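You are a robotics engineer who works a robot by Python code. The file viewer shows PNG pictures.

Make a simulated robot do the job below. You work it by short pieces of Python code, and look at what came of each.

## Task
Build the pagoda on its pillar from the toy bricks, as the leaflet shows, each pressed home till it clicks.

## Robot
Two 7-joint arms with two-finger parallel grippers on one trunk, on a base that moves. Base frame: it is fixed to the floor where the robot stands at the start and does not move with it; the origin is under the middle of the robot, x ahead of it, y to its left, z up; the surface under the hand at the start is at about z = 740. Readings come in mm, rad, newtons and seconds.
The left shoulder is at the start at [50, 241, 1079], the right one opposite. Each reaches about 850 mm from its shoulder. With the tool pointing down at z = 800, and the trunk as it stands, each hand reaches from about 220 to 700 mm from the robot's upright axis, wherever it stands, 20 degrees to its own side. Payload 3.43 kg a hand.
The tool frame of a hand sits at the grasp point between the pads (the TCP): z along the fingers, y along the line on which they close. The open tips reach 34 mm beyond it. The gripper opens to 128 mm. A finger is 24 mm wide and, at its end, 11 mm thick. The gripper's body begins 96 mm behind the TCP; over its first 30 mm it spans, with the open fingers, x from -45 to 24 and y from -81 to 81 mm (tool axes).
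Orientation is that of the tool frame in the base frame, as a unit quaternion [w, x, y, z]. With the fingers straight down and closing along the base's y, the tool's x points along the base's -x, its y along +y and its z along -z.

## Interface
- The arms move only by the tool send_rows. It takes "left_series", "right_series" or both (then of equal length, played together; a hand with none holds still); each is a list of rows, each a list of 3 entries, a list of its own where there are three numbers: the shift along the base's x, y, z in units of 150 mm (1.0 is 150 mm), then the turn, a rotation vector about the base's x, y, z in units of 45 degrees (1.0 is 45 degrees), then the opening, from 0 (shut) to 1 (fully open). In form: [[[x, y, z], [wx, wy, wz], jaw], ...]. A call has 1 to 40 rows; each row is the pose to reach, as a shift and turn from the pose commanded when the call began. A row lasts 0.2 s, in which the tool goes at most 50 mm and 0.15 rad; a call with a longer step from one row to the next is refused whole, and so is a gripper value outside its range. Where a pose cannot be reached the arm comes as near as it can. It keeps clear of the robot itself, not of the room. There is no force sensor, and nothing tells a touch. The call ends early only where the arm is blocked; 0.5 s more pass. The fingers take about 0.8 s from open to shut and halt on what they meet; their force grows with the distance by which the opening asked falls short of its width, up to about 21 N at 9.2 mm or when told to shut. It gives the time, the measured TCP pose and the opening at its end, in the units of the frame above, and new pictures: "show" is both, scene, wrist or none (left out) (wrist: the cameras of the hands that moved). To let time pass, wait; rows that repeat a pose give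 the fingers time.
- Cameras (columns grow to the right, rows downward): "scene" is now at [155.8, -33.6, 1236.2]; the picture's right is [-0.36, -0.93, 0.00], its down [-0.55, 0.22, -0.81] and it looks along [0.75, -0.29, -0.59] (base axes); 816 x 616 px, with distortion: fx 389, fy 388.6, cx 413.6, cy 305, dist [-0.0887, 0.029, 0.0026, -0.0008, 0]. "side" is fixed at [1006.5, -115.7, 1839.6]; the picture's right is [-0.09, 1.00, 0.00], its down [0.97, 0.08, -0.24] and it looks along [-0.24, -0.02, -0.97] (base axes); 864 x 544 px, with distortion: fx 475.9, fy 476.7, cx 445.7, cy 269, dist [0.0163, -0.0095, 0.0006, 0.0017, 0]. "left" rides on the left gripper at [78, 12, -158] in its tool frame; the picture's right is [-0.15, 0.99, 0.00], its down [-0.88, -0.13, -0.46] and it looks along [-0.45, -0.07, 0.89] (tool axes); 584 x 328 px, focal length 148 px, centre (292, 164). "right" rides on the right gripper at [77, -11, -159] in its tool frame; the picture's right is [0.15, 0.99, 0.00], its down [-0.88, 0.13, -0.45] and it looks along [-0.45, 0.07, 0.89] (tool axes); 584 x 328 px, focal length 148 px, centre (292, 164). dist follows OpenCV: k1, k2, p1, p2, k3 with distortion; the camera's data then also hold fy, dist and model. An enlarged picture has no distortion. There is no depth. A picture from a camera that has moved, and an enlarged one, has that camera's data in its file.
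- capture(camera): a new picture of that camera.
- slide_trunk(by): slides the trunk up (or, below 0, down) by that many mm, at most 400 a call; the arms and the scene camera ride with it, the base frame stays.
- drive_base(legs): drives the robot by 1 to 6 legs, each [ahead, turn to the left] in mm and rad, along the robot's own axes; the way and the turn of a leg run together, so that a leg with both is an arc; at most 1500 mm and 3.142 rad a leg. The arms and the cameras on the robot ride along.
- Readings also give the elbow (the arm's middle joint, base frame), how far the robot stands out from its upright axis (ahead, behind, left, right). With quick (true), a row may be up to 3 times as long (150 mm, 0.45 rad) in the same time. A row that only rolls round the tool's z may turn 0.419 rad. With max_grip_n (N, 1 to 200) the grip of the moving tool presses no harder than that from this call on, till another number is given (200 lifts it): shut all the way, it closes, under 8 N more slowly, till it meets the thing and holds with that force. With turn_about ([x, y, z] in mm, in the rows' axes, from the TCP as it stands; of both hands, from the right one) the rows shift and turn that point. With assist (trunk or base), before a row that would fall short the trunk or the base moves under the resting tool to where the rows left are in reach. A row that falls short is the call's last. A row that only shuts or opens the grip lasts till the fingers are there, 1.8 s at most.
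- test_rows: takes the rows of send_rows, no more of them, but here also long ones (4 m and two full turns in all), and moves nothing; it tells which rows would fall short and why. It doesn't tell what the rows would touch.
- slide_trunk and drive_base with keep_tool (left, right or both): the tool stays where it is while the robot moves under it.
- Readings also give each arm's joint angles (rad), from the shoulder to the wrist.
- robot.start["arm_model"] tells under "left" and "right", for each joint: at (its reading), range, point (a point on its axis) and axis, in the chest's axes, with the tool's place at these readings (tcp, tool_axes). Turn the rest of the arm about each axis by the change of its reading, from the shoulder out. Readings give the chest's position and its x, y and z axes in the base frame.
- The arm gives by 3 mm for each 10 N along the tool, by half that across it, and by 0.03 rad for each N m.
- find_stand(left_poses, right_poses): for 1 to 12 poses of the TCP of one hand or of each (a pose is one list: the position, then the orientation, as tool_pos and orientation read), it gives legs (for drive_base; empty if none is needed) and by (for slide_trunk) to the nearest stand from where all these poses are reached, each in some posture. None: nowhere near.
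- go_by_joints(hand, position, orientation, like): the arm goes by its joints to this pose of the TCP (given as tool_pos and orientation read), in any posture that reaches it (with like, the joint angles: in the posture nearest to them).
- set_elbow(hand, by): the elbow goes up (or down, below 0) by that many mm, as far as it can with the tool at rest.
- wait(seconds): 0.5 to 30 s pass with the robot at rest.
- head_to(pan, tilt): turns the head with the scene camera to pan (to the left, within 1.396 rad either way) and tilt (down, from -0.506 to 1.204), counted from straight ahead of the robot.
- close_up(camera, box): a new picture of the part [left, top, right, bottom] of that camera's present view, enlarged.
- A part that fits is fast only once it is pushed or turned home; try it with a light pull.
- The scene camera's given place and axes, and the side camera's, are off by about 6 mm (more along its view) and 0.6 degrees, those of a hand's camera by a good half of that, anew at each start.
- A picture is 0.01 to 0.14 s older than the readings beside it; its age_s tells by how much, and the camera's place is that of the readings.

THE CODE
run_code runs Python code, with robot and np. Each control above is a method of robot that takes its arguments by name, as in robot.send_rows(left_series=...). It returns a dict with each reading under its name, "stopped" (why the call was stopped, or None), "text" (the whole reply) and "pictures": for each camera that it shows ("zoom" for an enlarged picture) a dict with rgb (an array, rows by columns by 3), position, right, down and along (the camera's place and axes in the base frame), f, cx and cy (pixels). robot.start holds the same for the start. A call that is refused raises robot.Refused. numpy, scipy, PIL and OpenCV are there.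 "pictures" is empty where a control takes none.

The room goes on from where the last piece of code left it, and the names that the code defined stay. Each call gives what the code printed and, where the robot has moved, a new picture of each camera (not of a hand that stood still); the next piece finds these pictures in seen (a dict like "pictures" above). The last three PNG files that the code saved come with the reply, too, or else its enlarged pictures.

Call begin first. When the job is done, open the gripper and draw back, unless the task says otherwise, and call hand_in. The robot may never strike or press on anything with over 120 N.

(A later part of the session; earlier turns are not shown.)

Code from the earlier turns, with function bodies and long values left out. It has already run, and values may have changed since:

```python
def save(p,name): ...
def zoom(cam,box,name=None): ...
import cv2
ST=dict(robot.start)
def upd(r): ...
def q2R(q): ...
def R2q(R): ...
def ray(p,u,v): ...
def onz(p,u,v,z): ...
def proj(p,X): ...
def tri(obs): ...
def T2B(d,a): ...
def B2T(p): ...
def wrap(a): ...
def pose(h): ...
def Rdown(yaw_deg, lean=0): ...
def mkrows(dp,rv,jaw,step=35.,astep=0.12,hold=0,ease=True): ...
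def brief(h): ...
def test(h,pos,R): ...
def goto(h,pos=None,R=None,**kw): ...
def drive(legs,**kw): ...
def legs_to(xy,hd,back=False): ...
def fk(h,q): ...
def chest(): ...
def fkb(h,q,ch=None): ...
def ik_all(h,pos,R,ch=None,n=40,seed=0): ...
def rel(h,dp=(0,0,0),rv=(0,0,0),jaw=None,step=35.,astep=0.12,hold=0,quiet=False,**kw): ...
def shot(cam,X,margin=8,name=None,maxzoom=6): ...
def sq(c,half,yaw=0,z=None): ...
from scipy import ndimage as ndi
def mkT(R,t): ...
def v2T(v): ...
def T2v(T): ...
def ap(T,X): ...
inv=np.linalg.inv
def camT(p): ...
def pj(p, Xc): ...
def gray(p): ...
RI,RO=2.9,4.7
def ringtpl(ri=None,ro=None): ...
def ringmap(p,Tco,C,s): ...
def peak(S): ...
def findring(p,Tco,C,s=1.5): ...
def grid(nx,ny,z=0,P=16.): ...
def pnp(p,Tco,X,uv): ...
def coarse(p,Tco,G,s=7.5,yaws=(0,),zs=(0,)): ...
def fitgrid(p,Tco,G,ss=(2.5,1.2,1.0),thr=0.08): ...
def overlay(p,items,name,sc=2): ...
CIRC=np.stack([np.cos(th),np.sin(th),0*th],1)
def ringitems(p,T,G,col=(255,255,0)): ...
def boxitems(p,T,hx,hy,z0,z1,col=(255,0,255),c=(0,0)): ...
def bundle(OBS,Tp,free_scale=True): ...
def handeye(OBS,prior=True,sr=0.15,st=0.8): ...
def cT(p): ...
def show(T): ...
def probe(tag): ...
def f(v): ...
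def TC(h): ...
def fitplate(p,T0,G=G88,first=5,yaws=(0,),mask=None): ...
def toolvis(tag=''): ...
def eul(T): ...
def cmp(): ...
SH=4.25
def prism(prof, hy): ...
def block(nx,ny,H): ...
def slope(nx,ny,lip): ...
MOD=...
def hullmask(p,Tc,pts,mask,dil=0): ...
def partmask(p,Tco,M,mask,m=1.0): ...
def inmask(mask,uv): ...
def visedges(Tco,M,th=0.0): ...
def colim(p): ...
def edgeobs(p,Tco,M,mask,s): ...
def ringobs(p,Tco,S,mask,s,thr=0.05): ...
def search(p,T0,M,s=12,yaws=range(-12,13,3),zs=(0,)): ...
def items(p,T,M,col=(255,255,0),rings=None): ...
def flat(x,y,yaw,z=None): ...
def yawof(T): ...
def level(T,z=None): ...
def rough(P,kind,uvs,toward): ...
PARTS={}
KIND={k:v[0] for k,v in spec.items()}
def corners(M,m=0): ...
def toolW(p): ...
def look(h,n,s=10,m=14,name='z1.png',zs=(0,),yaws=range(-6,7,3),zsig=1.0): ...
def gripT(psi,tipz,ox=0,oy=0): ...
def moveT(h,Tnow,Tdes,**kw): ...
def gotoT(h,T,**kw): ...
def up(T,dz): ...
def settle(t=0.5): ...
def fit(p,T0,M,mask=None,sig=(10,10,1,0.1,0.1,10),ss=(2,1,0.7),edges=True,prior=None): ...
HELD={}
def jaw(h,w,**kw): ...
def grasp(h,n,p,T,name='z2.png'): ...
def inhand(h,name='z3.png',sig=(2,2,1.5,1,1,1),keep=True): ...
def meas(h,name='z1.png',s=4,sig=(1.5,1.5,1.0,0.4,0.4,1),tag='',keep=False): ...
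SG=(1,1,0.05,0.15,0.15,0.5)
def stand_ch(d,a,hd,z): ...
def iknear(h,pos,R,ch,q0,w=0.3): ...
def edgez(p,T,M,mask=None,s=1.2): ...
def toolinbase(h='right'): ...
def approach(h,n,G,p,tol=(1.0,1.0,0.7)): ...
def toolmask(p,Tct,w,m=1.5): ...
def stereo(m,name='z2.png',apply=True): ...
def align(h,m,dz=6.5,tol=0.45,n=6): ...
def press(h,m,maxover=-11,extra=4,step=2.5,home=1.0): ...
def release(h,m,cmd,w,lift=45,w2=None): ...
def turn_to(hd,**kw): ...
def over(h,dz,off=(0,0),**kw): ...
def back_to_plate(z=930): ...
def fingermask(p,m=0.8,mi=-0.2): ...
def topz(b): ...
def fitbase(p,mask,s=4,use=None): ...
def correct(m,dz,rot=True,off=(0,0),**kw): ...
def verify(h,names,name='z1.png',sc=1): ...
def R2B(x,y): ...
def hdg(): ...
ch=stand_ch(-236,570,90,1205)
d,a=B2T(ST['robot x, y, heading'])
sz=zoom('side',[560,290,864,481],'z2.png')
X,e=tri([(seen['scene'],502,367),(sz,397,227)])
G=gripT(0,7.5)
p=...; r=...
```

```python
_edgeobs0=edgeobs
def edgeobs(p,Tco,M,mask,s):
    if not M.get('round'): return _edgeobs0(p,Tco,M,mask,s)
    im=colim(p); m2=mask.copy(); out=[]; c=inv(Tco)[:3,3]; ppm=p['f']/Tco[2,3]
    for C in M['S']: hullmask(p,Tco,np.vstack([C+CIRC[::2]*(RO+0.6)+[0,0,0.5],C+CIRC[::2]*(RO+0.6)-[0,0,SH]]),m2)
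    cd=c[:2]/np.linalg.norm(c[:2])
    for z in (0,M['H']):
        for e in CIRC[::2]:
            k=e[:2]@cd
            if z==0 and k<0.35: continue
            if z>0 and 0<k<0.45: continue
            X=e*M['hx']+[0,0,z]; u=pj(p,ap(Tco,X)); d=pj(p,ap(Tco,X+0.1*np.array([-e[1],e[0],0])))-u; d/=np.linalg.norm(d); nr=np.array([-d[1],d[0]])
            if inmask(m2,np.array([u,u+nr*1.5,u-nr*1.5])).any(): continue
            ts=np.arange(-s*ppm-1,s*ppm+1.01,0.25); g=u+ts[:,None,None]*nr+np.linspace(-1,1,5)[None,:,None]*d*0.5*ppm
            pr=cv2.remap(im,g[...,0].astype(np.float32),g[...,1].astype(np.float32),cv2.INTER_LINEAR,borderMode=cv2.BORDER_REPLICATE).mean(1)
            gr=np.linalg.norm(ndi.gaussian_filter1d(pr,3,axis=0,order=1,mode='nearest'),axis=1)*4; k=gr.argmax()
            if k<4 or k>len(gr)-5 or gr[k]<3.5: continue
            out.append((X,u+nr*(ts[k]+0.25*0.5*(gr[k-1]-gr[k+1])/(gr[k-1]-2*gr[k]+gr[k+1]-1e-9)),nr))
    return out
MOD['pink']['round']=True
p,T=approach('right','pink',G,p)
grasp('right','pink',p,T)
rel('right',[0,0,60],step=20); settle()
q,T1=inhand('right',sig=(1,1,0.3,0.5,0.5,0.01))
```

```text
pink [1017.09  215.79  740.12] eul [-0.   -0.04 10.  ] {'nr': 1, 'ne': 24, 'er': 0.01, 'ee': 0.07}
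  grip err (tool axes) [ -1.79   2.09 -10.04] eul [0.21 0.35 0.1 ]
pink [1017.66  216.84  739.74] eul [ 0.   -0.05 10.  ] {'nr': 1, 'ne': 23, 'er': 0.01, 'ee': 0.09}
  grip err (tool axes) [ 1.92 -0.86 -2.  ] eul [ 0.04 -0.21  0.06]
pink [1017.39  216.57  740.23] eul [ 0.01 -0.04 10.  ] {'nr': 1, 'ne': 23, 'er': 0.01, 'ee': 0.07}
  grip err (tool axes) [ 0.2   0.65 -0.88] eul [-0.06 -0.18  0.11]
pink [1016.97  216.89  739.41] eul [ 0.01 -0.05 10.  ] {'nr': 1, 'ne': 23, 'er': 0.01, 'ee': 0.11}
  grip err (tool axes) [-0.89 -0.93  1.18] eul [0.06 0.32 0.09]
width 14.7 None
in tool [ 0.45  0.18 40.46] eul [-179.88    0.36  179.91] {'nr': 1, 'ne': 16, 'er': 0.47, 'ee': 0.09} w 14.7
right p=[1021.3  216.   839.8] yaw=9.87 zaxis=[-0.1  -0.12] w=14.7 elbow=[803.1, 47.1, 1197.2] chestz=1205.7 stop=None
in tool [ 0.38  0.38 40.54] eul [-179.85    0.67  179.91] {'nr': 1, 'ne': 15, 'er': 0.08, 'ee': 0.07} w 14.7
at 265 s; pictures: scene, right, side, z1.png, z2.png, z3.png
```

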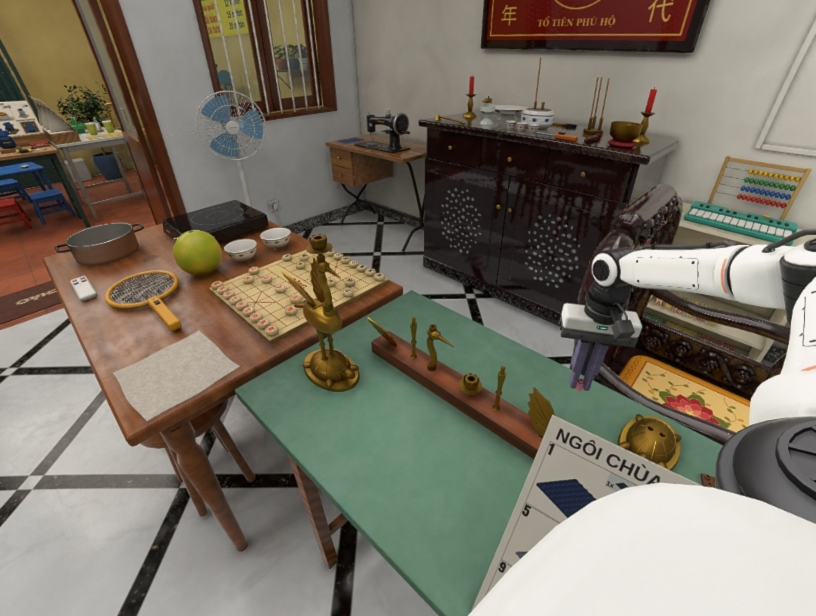

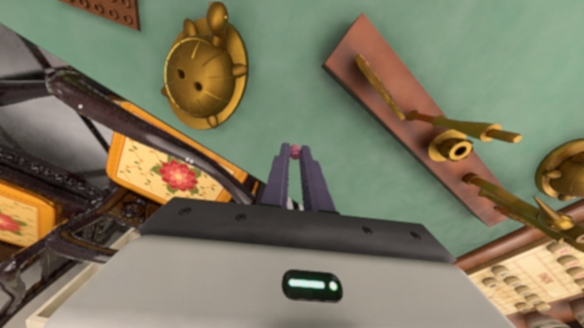

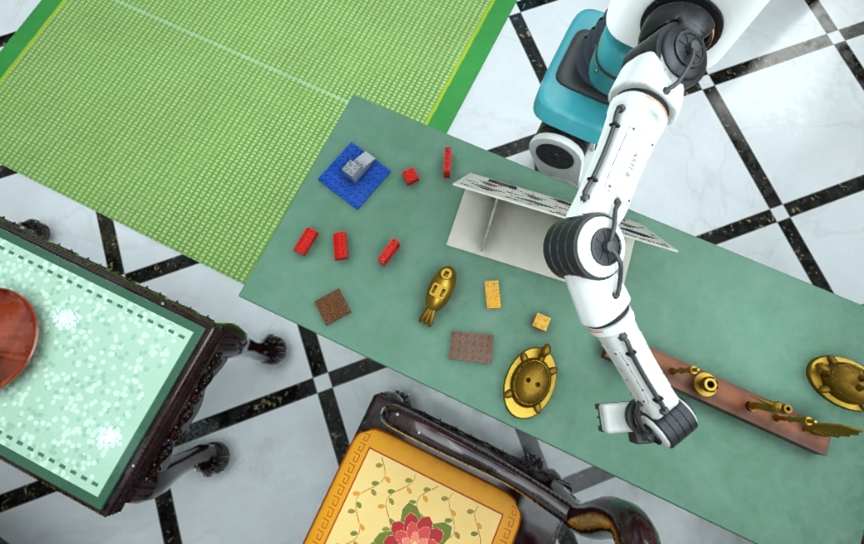

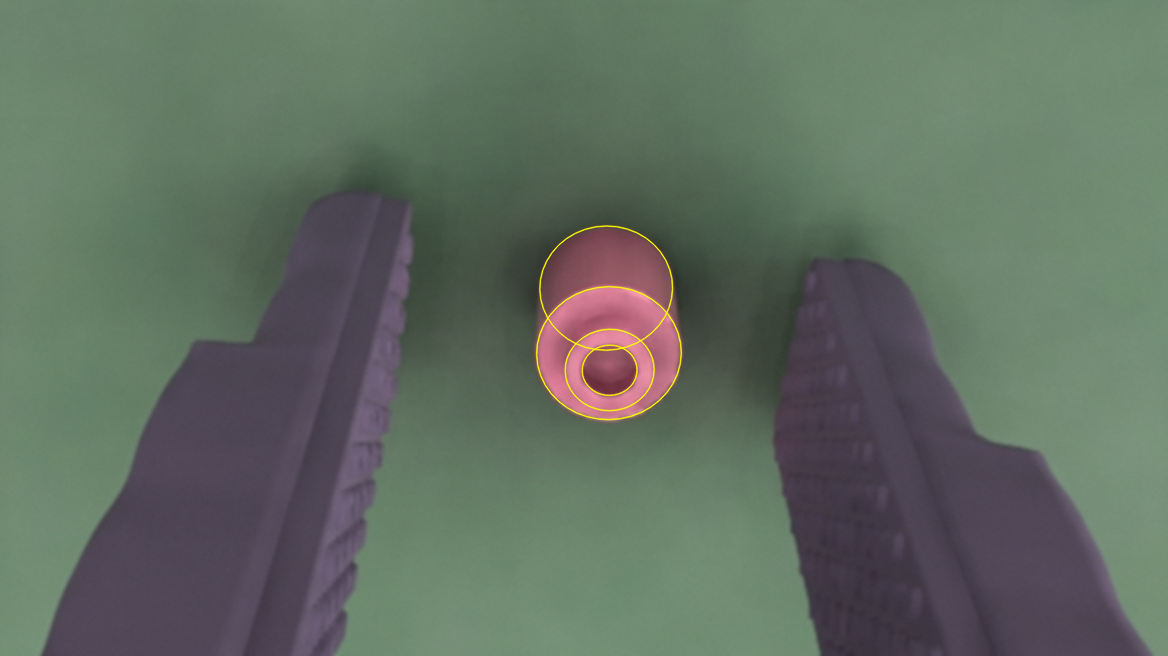

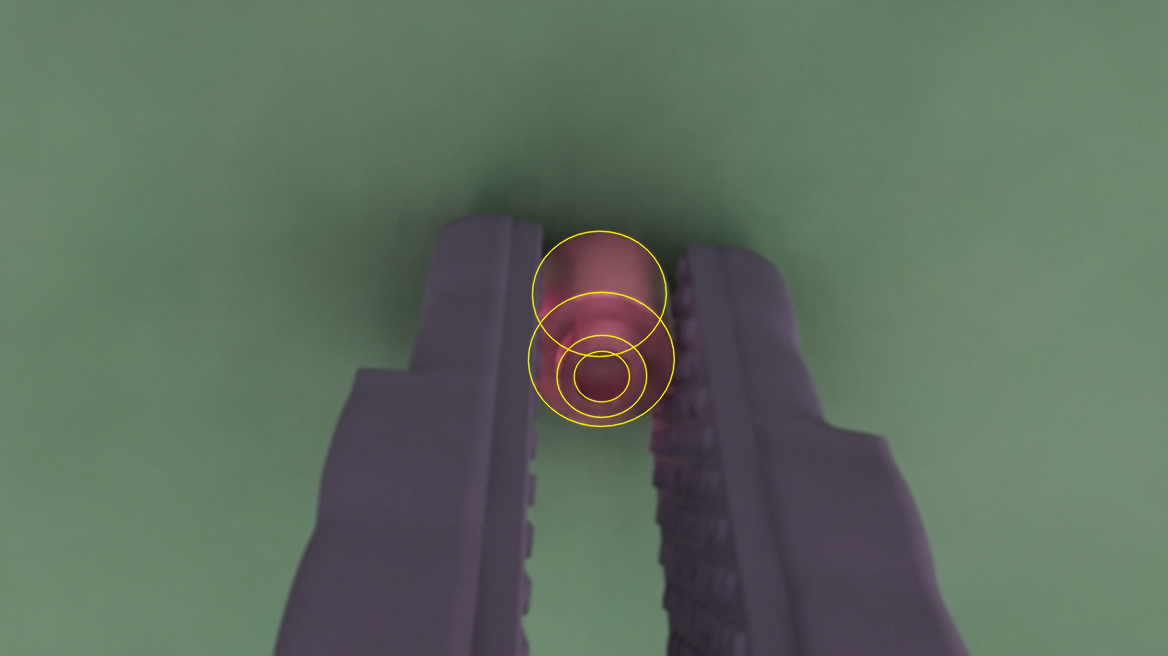

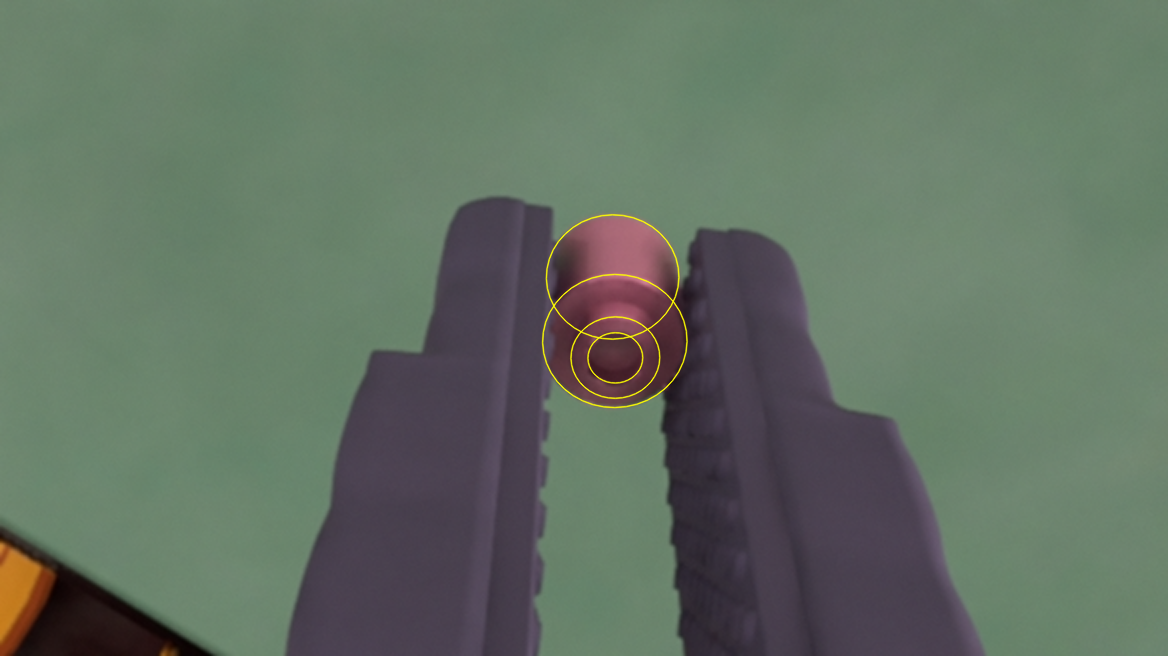

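```python
def travel_pose():
    P,R=pose('right'); r=goto('right',[P[0],P[1],1082],quiet=True); assert not r['short']
    r=goto('right',np.r_[R2B(330,-570),1082],Rdown(hdg()-50)); assert not r['short']
travel_pose()
d,a=B2T(ST['robot x, y, heading'])
r=drive([[400-a,0]]); r=turn_to(-11)
upd(robot.head_to(pan=-0.45,tilt=0.85))
goto('right',np.r_[T2B(170,60),980],Rdown(-32.6))
over('right',70); over('right',30,hold=2); settle()
m=meas('right',sig=SG,s=7.5); m=stereo(m,apply=False)
```

```text
right p=[ 916.2  300.3 1081.5] yaw=19.23 zaxis=[-0.26  0.19] w=14.7 elbow=[801.7, 41.4, 1213.6] chestz=1202.7 stop=None
base [208.8, 39.9, 1.21] table coords [-238.45  402.55] hd rel 88.7 None 269.8
base [210.8, 41.2, -0.47] table coords [-237.    404.44] hd rel -7.5 None 274.3
right p=[ 479.9 -418.7  978.9] yaw=-32.63 zaxis=[0.13 0.44] w=14.7 elbow=[196.0, -497.9, 1158.6] chestz=1205.1 stop=None
right p=[ 460.3 -417.5  857.2] yaw=-32.52 zaxis=[-0.9  -0.22] w=14.7 elbow=[176.7, -495.7, 1121.6] chestz=1201.9 stop=None
right p=[ 464.4 -417.3  819. ] yaw=-32.63 zaxis=[-0.36 -0.01] w=14.7 elbow=[178.8, -486.9, 1106.1] chestz=1201.9 stop=None
 ERR [ 2.61  0.37 31.  ] deg [-0.13 -0.2  -0.22] | slip [ 0.08 -0.05 -0.  ] | base [ 524.74 -388.54  741.16] -32.36 tcpz 819.1 w 14.7 {'nr': 1, 'ne': 16, 'er': 0.05, 'ee': 0.1} {'nr': 25, 'ne': 135, 'er': 0.06, 'ee': 0.08}
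stereo: along ray -2.54 miss 0.29 angle 24.0 ERR [ 1.62  0.2  33.33] {'nr': 0, 'ne': 5, 'er': None, 'ee': 0.1} {'nr': 35, 'ne': 237, 'er': 0.03, 'ee': 0.05}
at 281 s; pictures: scene, right, left, side, z1.png, z2.png
```

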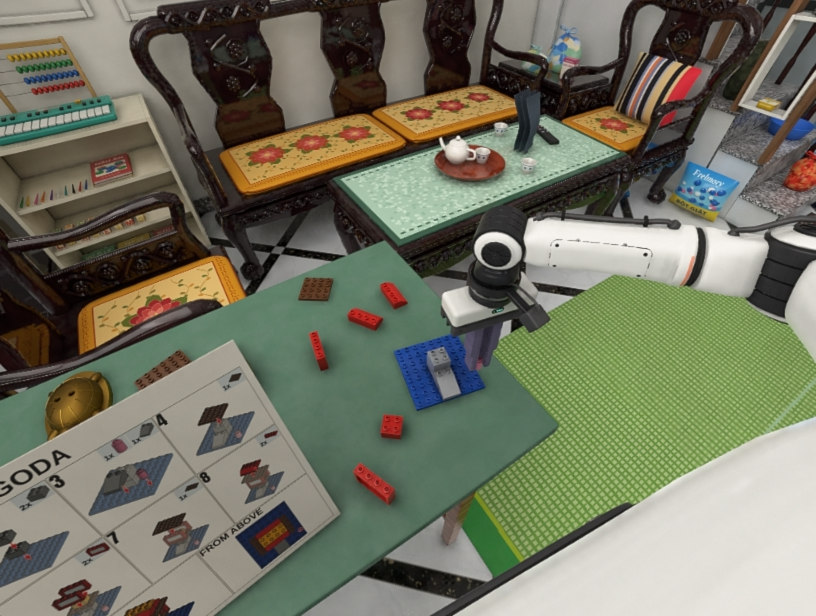

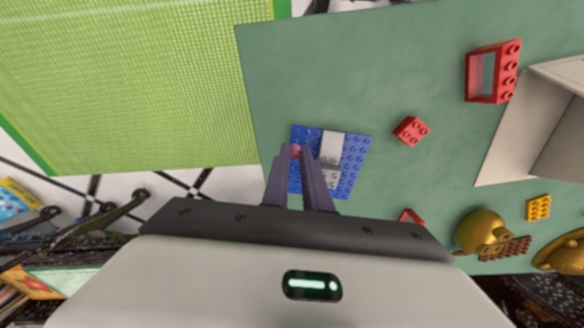

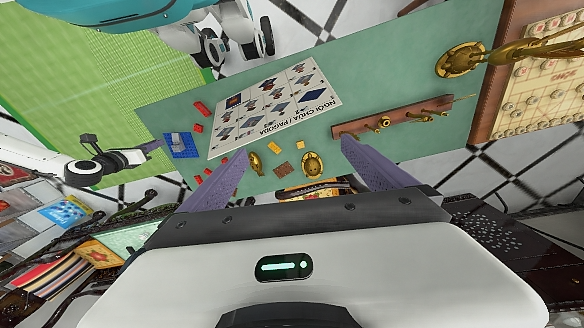

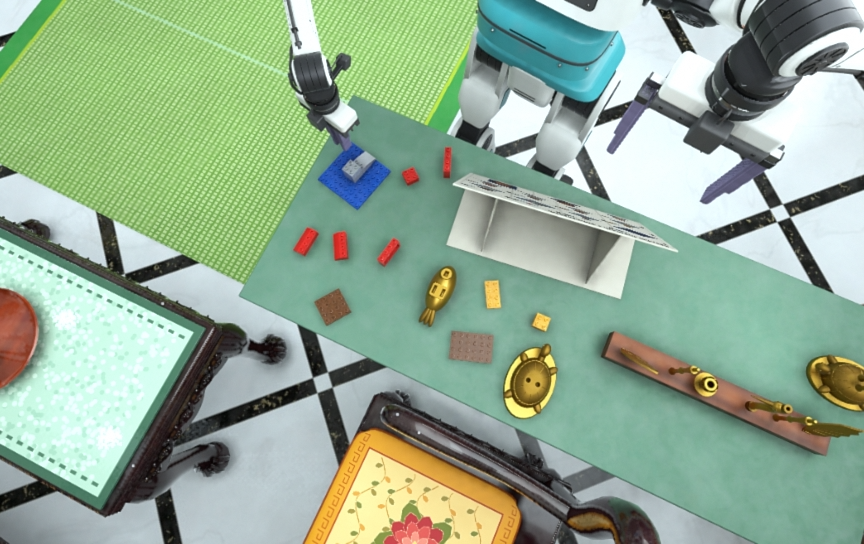

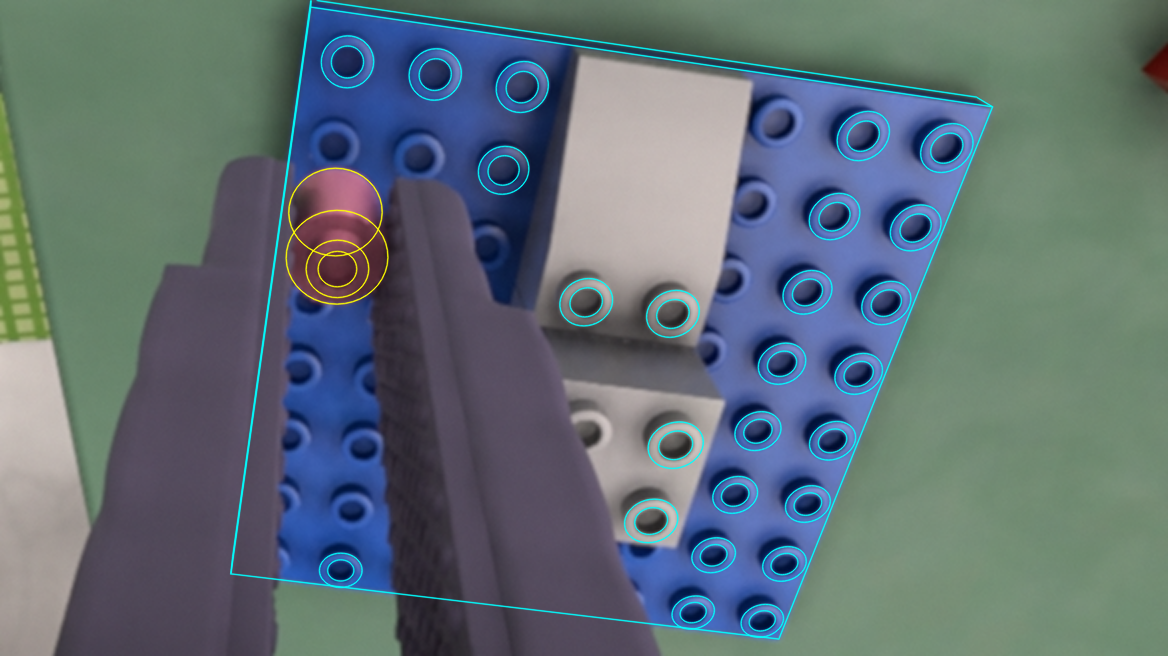

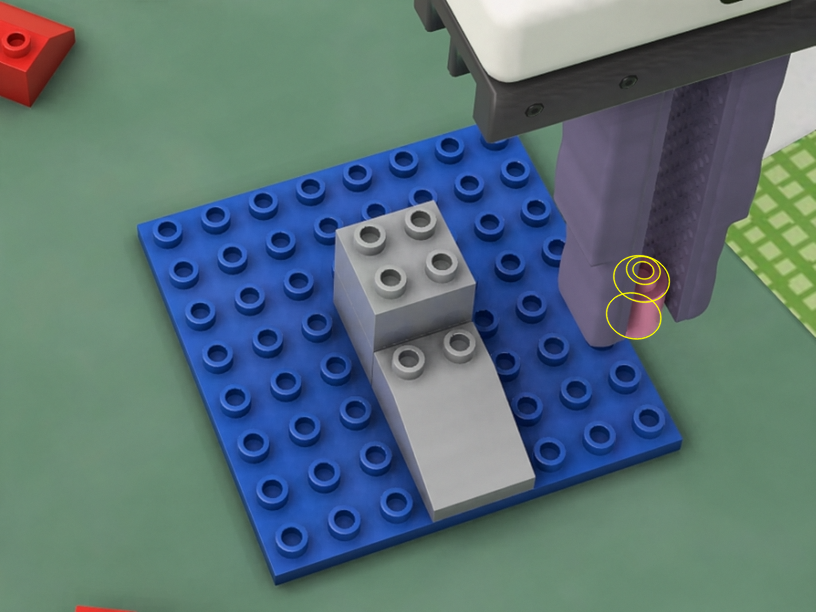

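```python
def shift_ray(h,t):
    T=HELD[h]['T']; M=MOD[KIND[HELD[h]['n']]]; c=ap(T,[0,0,M['H']]); HELD[h]['T']=v2T(np.r_[t*c/np.linalg.norm(c),0,0,0])@T
shift_ray('right',-1.5)
m=meas('right',sig=SG,name=None)
m=align('right',m,9,tol=0.8); m=stereo(m,apply=False); m=align('right',m,tol=0.5)
m,cmd=press('right',m,maxover=-6,extra=3,step=2)
print(cmd)
```

```text
ERR [ 2.08  0.2  32.4 ] deg [-0.1  -0.24 -0.22] | slip [ 0.02 -0.08  0.  ] | base [ 524.75 -388.5   741.15] -32.36 tcpz 819.1 w 14.7 {'nr': 1, 'ne': 13, 'er': 0.05, 'ee': 0.05} {'nr': 25, 'ne': 135, 'er': 0.06, 'ee': 0.08}
 ERR [ 0.16 -0.18  8.59] deg [-0.09 -0.17 -0.21] | slip [ 0.01 -0.02 -0.  ] | base [ 524.13 -390.1   740.9 ] -32.37 tcpz 795.1 w 14.7 {'nr': 1, 'ne': 16, 'er': 0.03, 'ee': 0.1} {'nr': 19, 'ne': 127, 'er': 0.07, 'ee': 0.09}
stereo: along ray -1.45 miss 0.23 angle 24.0 ERR [-0.4  -0.28  9.92] {'nr': 0, 'ne': 5, 'er': None, 'ee': 0.15} {'nr': 28, 'ne': 219, 'er': 0.02, 'ee': 0.06}
 ERR [0.41 0.65 6.79] deg [-0.11 -0.18 -0.21] | slip [ 0.04 -0.07  0.  ] | base [ 524.47 -389.59  741.68] -32.36 tcpz 792.4 w 14.7 {'nr': 1, 'ne': 14, 'er': 0.08, 'ee': 0.05} {'nr': 18, 'ne': 124, 'er': 0.06, 'ee': 0.08}
 ERR [ 0.07 -0.28  6.62] deg [-0.12 -0.26 -0.23] | slip [ 0.06 -0.08  0.  ] | base [ 524.34 -389.67  742.16] -32.32 tcpz 792.6 w 14.7 {'nr': 1, 'ne': 15, 'er': 0.06, 'ee': 0.14} {'nr': 19, 'ne': 125, 'er': 0.07, 'ee': 0.08}
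cmd 2.8 ERR [0.18 0.1  3.53] deg [-0.09 -0.25 -0.22] | slip [ 0.06 -0.02  0.  ] | base [ 525.27 -389.07  740.68] -32.44 tcpz 789.6 w 14.7 {'nr': 1, 'ne': 14, 'er': 0.05, 'ee': 0.1} {'nr': 18, 'ne': 124, 'er': 0.08, 'ee': 0.08}
cmd 0.8 ERR [0.2  0.09 2.75] deg [-0.19 -0.29 -0.17] | slip [ 0.03 -0.08 -0.  ] | base [ 523.88 -389.24  740.89] -32.44 tcpz 789.1 w 14.7 {'nr': 1, 'ne': 15, 'er': 0.03, 'ee': 0.19} {'nr': 17, 'ne': 120, 'er': 0.07, 'ee': 0.09}
cmd -1.2 ERR [0.24 0.04 1.24] deg [-0.14 -0.27 -0.13] | slip [ 0.03 -0.1   0.  ] | base [ 524.13 -389.3   740.72] -32.56 tcpz 787.3 w 14.7 {'nr': 1, 'ne': 14, 'er': 0.09, 'ee': 0.05} {'nr': 16, 'ne': 119, 'er': 0.07, 'ee': 0.08}
cmd -3.2 ERR [ 0.18  0.09 -0.14] deg [-0.18 -0.19 -0.14] | slip [ 0.02 -0.03 -0.  ] | base [ 523.76 -388.79  740.96] -32.45 tcpz 786.6 w 14.7 {'nr': 1, 'ne': 14, 'er': 0.06, 'ee': 0.13} {'nr': 13, 'ne': 119, 'er': 0.08, 'ee': 0.08}
cmd -6.2 ERR [ 0.18  0.08 -0.2 ] deg [-0.19 -0.25 -0.14] | slip [ 0.05 -0.07  0.  ] | base [ 523.84 -388.78  741.04] -32.45 tcpz 786.5 w 14.7 {'nr': 1, 'ne': 14, 'er': 0.06, 'ee': 0.09} {'nr': 13, 'ne': 117, 'er': 0.07, 'ee': 0.09}
-6.2
at 291 s; pictures: scene, right, side, z2.png, z1.png
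```

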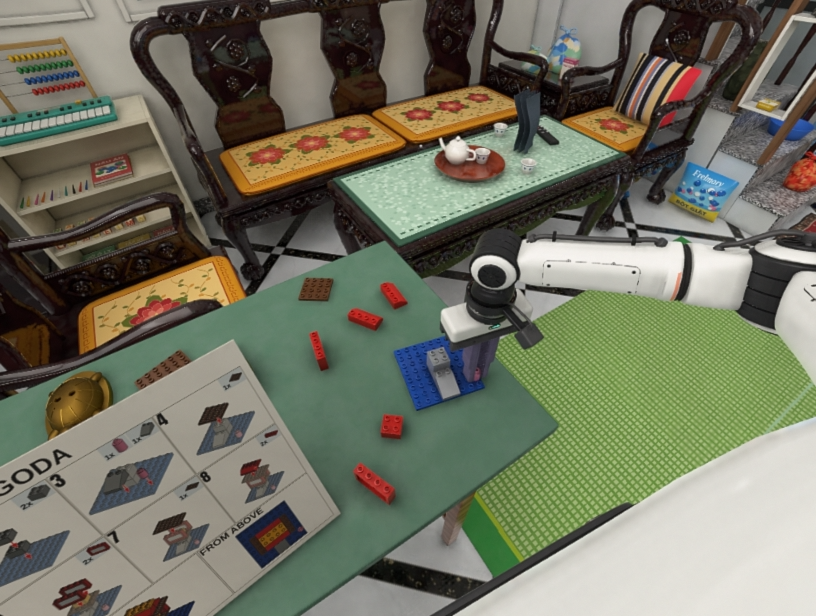

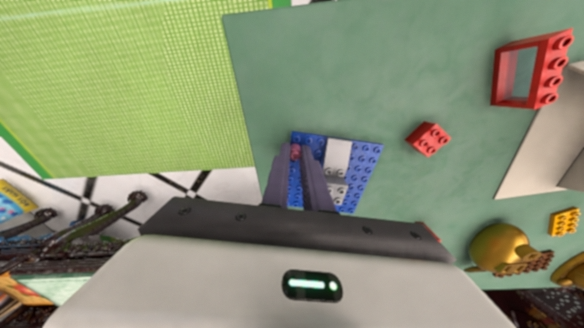

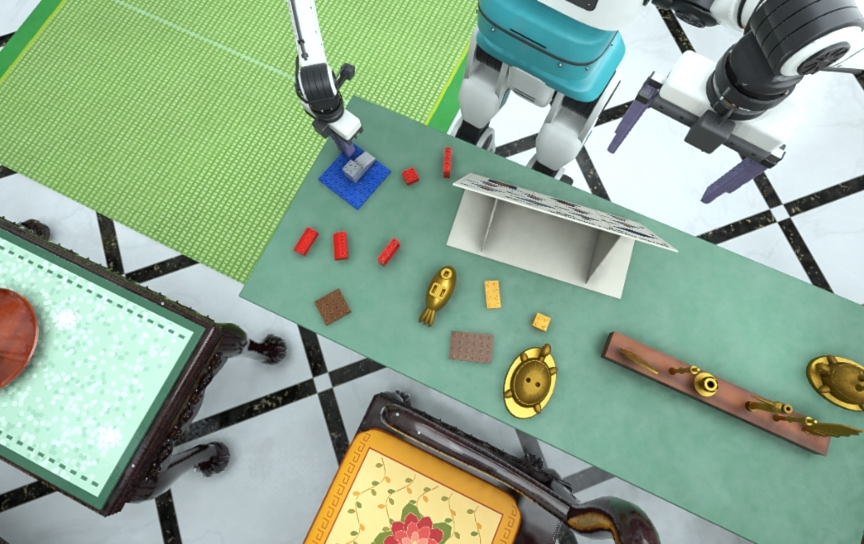

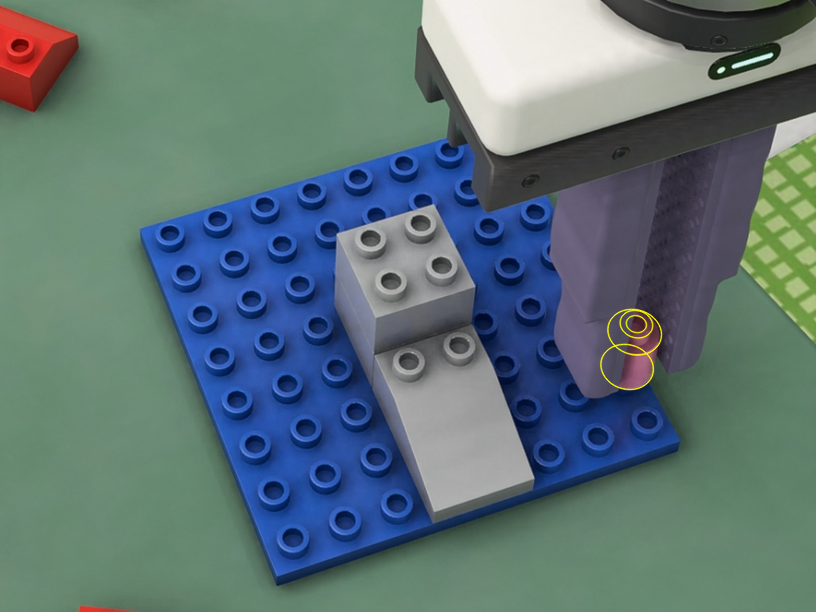

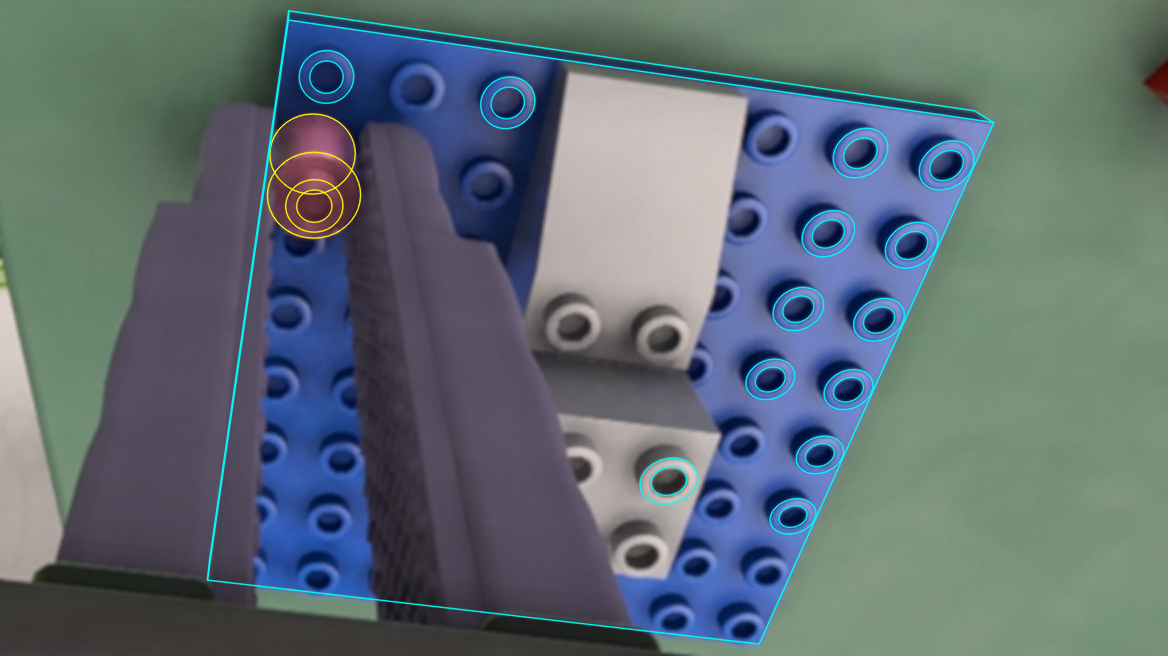

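```python
release('right',m,cmd,30,lift=70)
goto('right',np.r_[T2B(260,140),930],quiet=True); settle()
_=verify('scene',['g2','gs','pink'],'z2.png')
r=upd(robot.slide_trunk(by=1160-ST['chest position'][2]))
goto('right',np.r_[T2B(290,150),930],Rdown(-40),jaw=92/128,quiet=True)
r=turn_to(35,keep_tool='right'); print(brief('right'),ST['right_joint angles'])
PARTS['br44']=PARTS['br44']@flat(0,0,-90,0); print(yawof(PARTS['br44']))
G=gripT(0,0.6)
r=gotoT('right',up(PARTS['br44']@G,120))
if not r['short']:
    r=gotoT('right',up(PARTS['br44']@G,45),hold=2); settle()
    p,T=look('right','br44',s=10,m=12); print('tool in part',show(inv(PARTS['br44'])@toolW(p)),ST['right_joint angles'])
```

```text
width 29.6 None
base [ 524.95 -388.85  740.89] eul [  0.03   0.03 -32.46] {'nr': 41, 'ne': 136, 'er': 0.02, 'ee': 0.03}
   g2 height over seat 0.1 {'nr': 4, 'ne': 54, 'er': 0.04, 'ee': 0.05} studs [0.0, 0.0, 0.1, 0.1]
   gs height over seat 0.29 {'nr': 0, 'ne': 58, 'er': None, 'ee': 0.04} studs []
   pink height over seat 0.22 {'nr': 1, 'ne': 19, 'er': 0.09, 'ee': 0.15} studs [0.2]
base [212.3, 40.0, 0.287] table coords [-235.18  403.81] hd rel 35.8 None 305.8
right p=[ 629.2 -364.8  928.8] yaw=-38.79 zaxis=[0.04 0.47] w=91.9 elbow=[352.2, -484.1, 1196.0] chestz=1157.4 stop=None [1.11, 1.871, -1.189, 2.028, 1.669, -1.454, 1.141]
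-55.89512209761258
right p=[ 855.7 -396.   896.9] yaw=-55.80 zaxis=[-0.36  0.06] w=91.9 elbow=[555.0, -382.3, 1116.9] chestz=1157.4 stop=None
right p=[ 856.3 -399.2  818.2] yaw=-55.95 zaxis=[ 0.26 -0.01] w=91.9 elbow=[557.6, -371.7, 1089.6] chestz=1160.8 stop=None
br44 [ 851.67 -394.51  740.65] eul [ -0.08  -0.13 -54.73] {'nr': 16, 'ne': 110, 'er': 0.04, 'ee': 0.06}
tool in part [ 5.04  0.66 78.86] eul [179.77   0.15 178.92] [1.121, 1.014, -1.084, 0.75, 1.339, -1.461, 0.953]
at 310 s; pictures: scene, right, left, side, z2.png, z1.png
```

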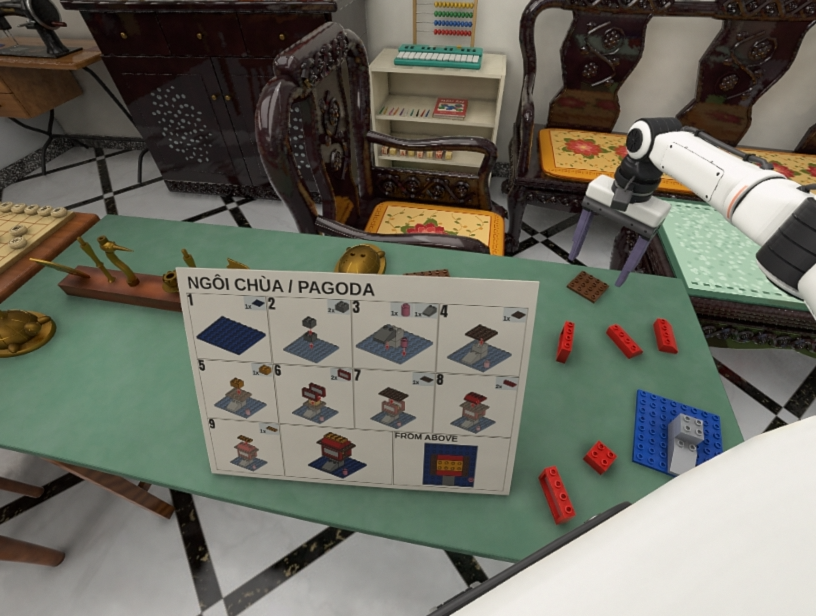

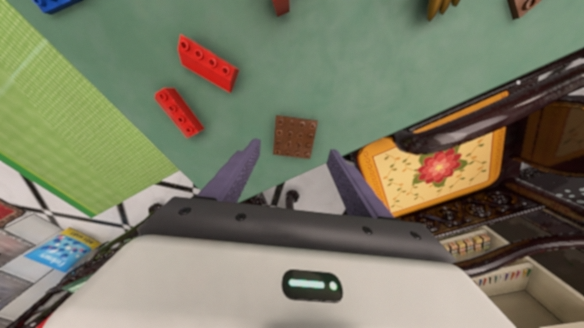

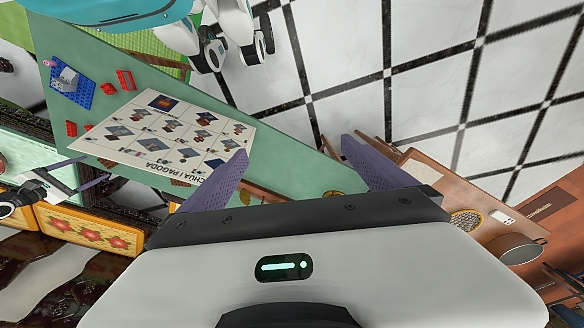

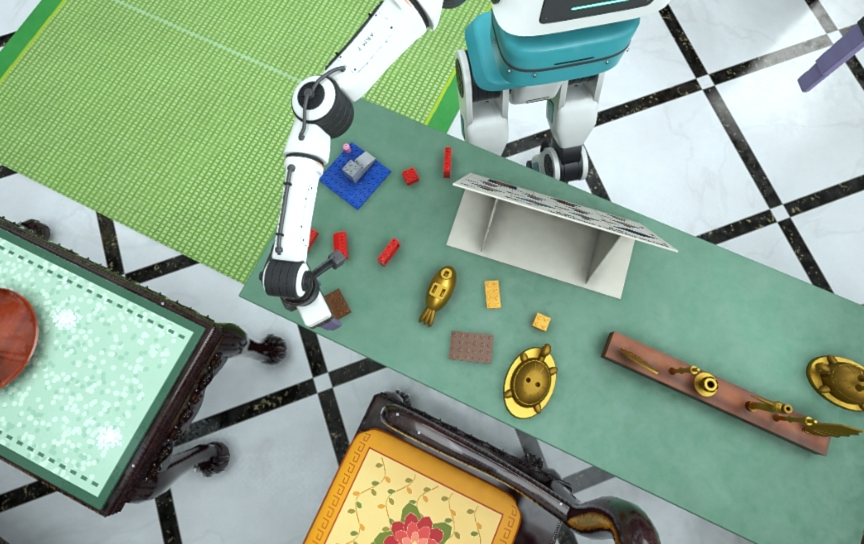

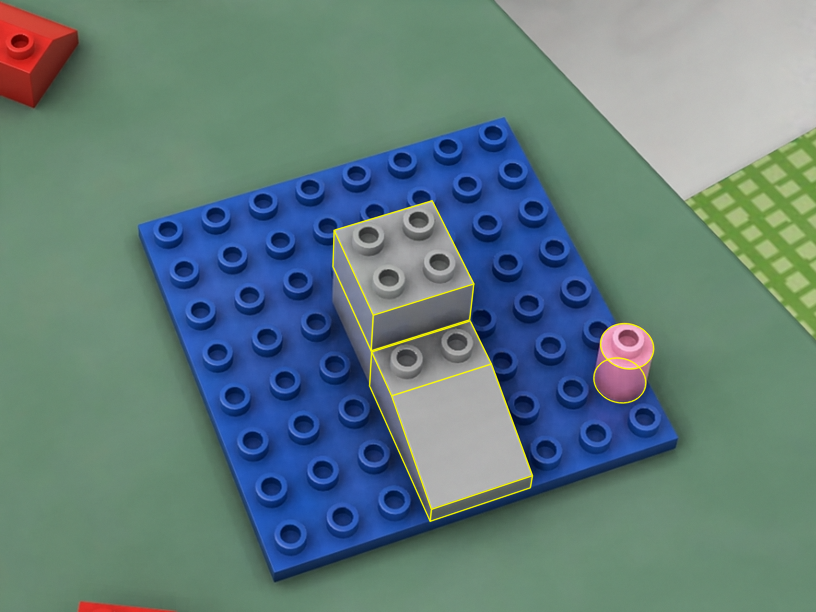

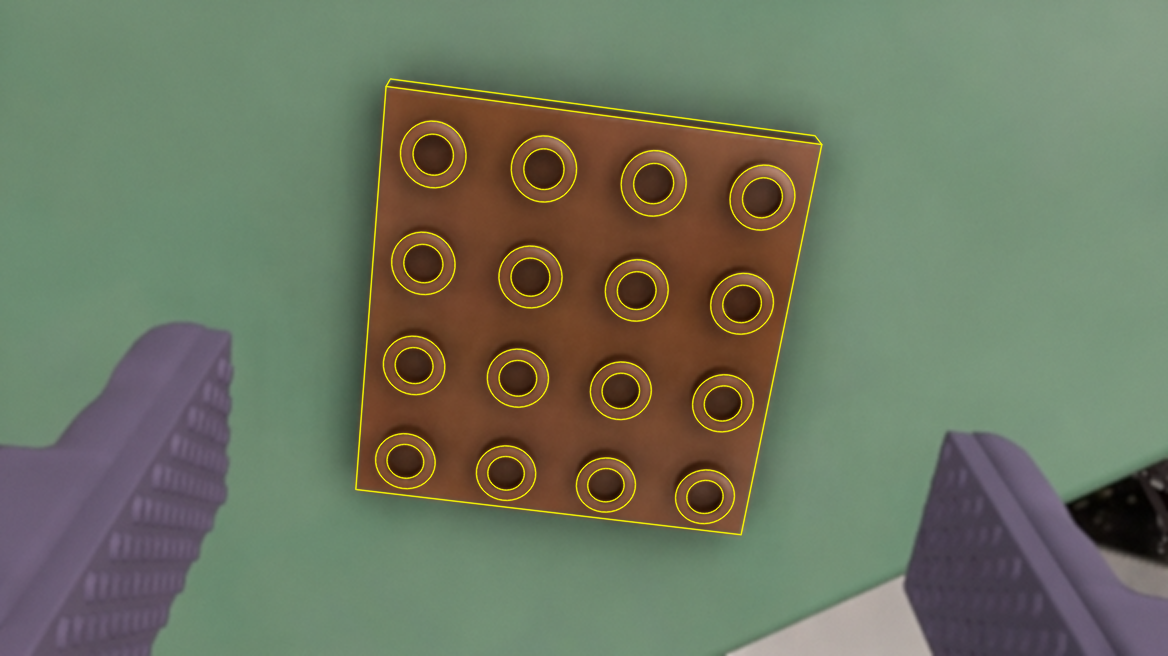

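```python
G=gripT(0,0.1); jaw('right',80)
p,T=approach('right','br44',G,p,tol=(1.0,1.0,0.6))
grasp('right','br44',p,T)
rel('right',[0,0,15],step=8); rel('right',[0,0,100],step=20); settle()
q,T1=inhand('right',sig=(1,1,1,0.5,0.5,0.5))
```

```text
width 79.9 None
br44 [ 852.53 -395.24  740.34] eul [ -0.04  -0.14 -54.78] {'nr': 16, 'ne': 111, 'er': 0.04, 'ee': 0.07}
  grip err (tool axes) [ -1.32  -1.88 -12.48] eul [-0.13 -0.17  0.08]
br44 [ 851.35 -394.82  740.7 ] eul [ -0.03  -0.11 -54.68] {'nr': 16, 'ne': 109, 'er': 0.04, 'ee': 0.07}
  grip err (tool axes) [ 1.05  0.94 -0.71] eul [0.19 0.22 0.09]
br44 [ 853.21 -393.97  741.21] eul [ -0.04  -0.14 -54.83] {'nr': 16, 'ne': 108, 'er': 0.05, 'ee': 0.07}
  grip err (tool axes) [-0.09 -0.26  0.2 ] eul [-0.02 -0.17  0.08]
width 63.1 None
in tool [-0.13  0.19 34.03] eul [179.87   0.02 179.95] {'nr': 15, 'ne': 87, 'er': 0.04, 'ee': 0.05} w 63.1
right p=[ 852.9 -395.3  788.7] yaw=-54.67 zaxis=[ 0.2  -0.11] w=63.1 elbow=[557.3, -366.9, 1077.9] chestz=1160.8 stop=None
right p=[ 852.7 -395.5  888.4] yaw=-54.67 zaxis=[ 0.2  -0.11] w=63.1 elbow=[553.7, -387.8, 1117.9] chestz=1156.4 stop=None
in tool [-0.39  0.2  34.49] eul [179.83   0.18 179.89] {'nr': 16, 'ne': 89, 'er': 0.09, 'ee': 0.1} w 63.1
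at 320 s; pictures: scene, right, side, z1.png, z2.png, z3.png
```

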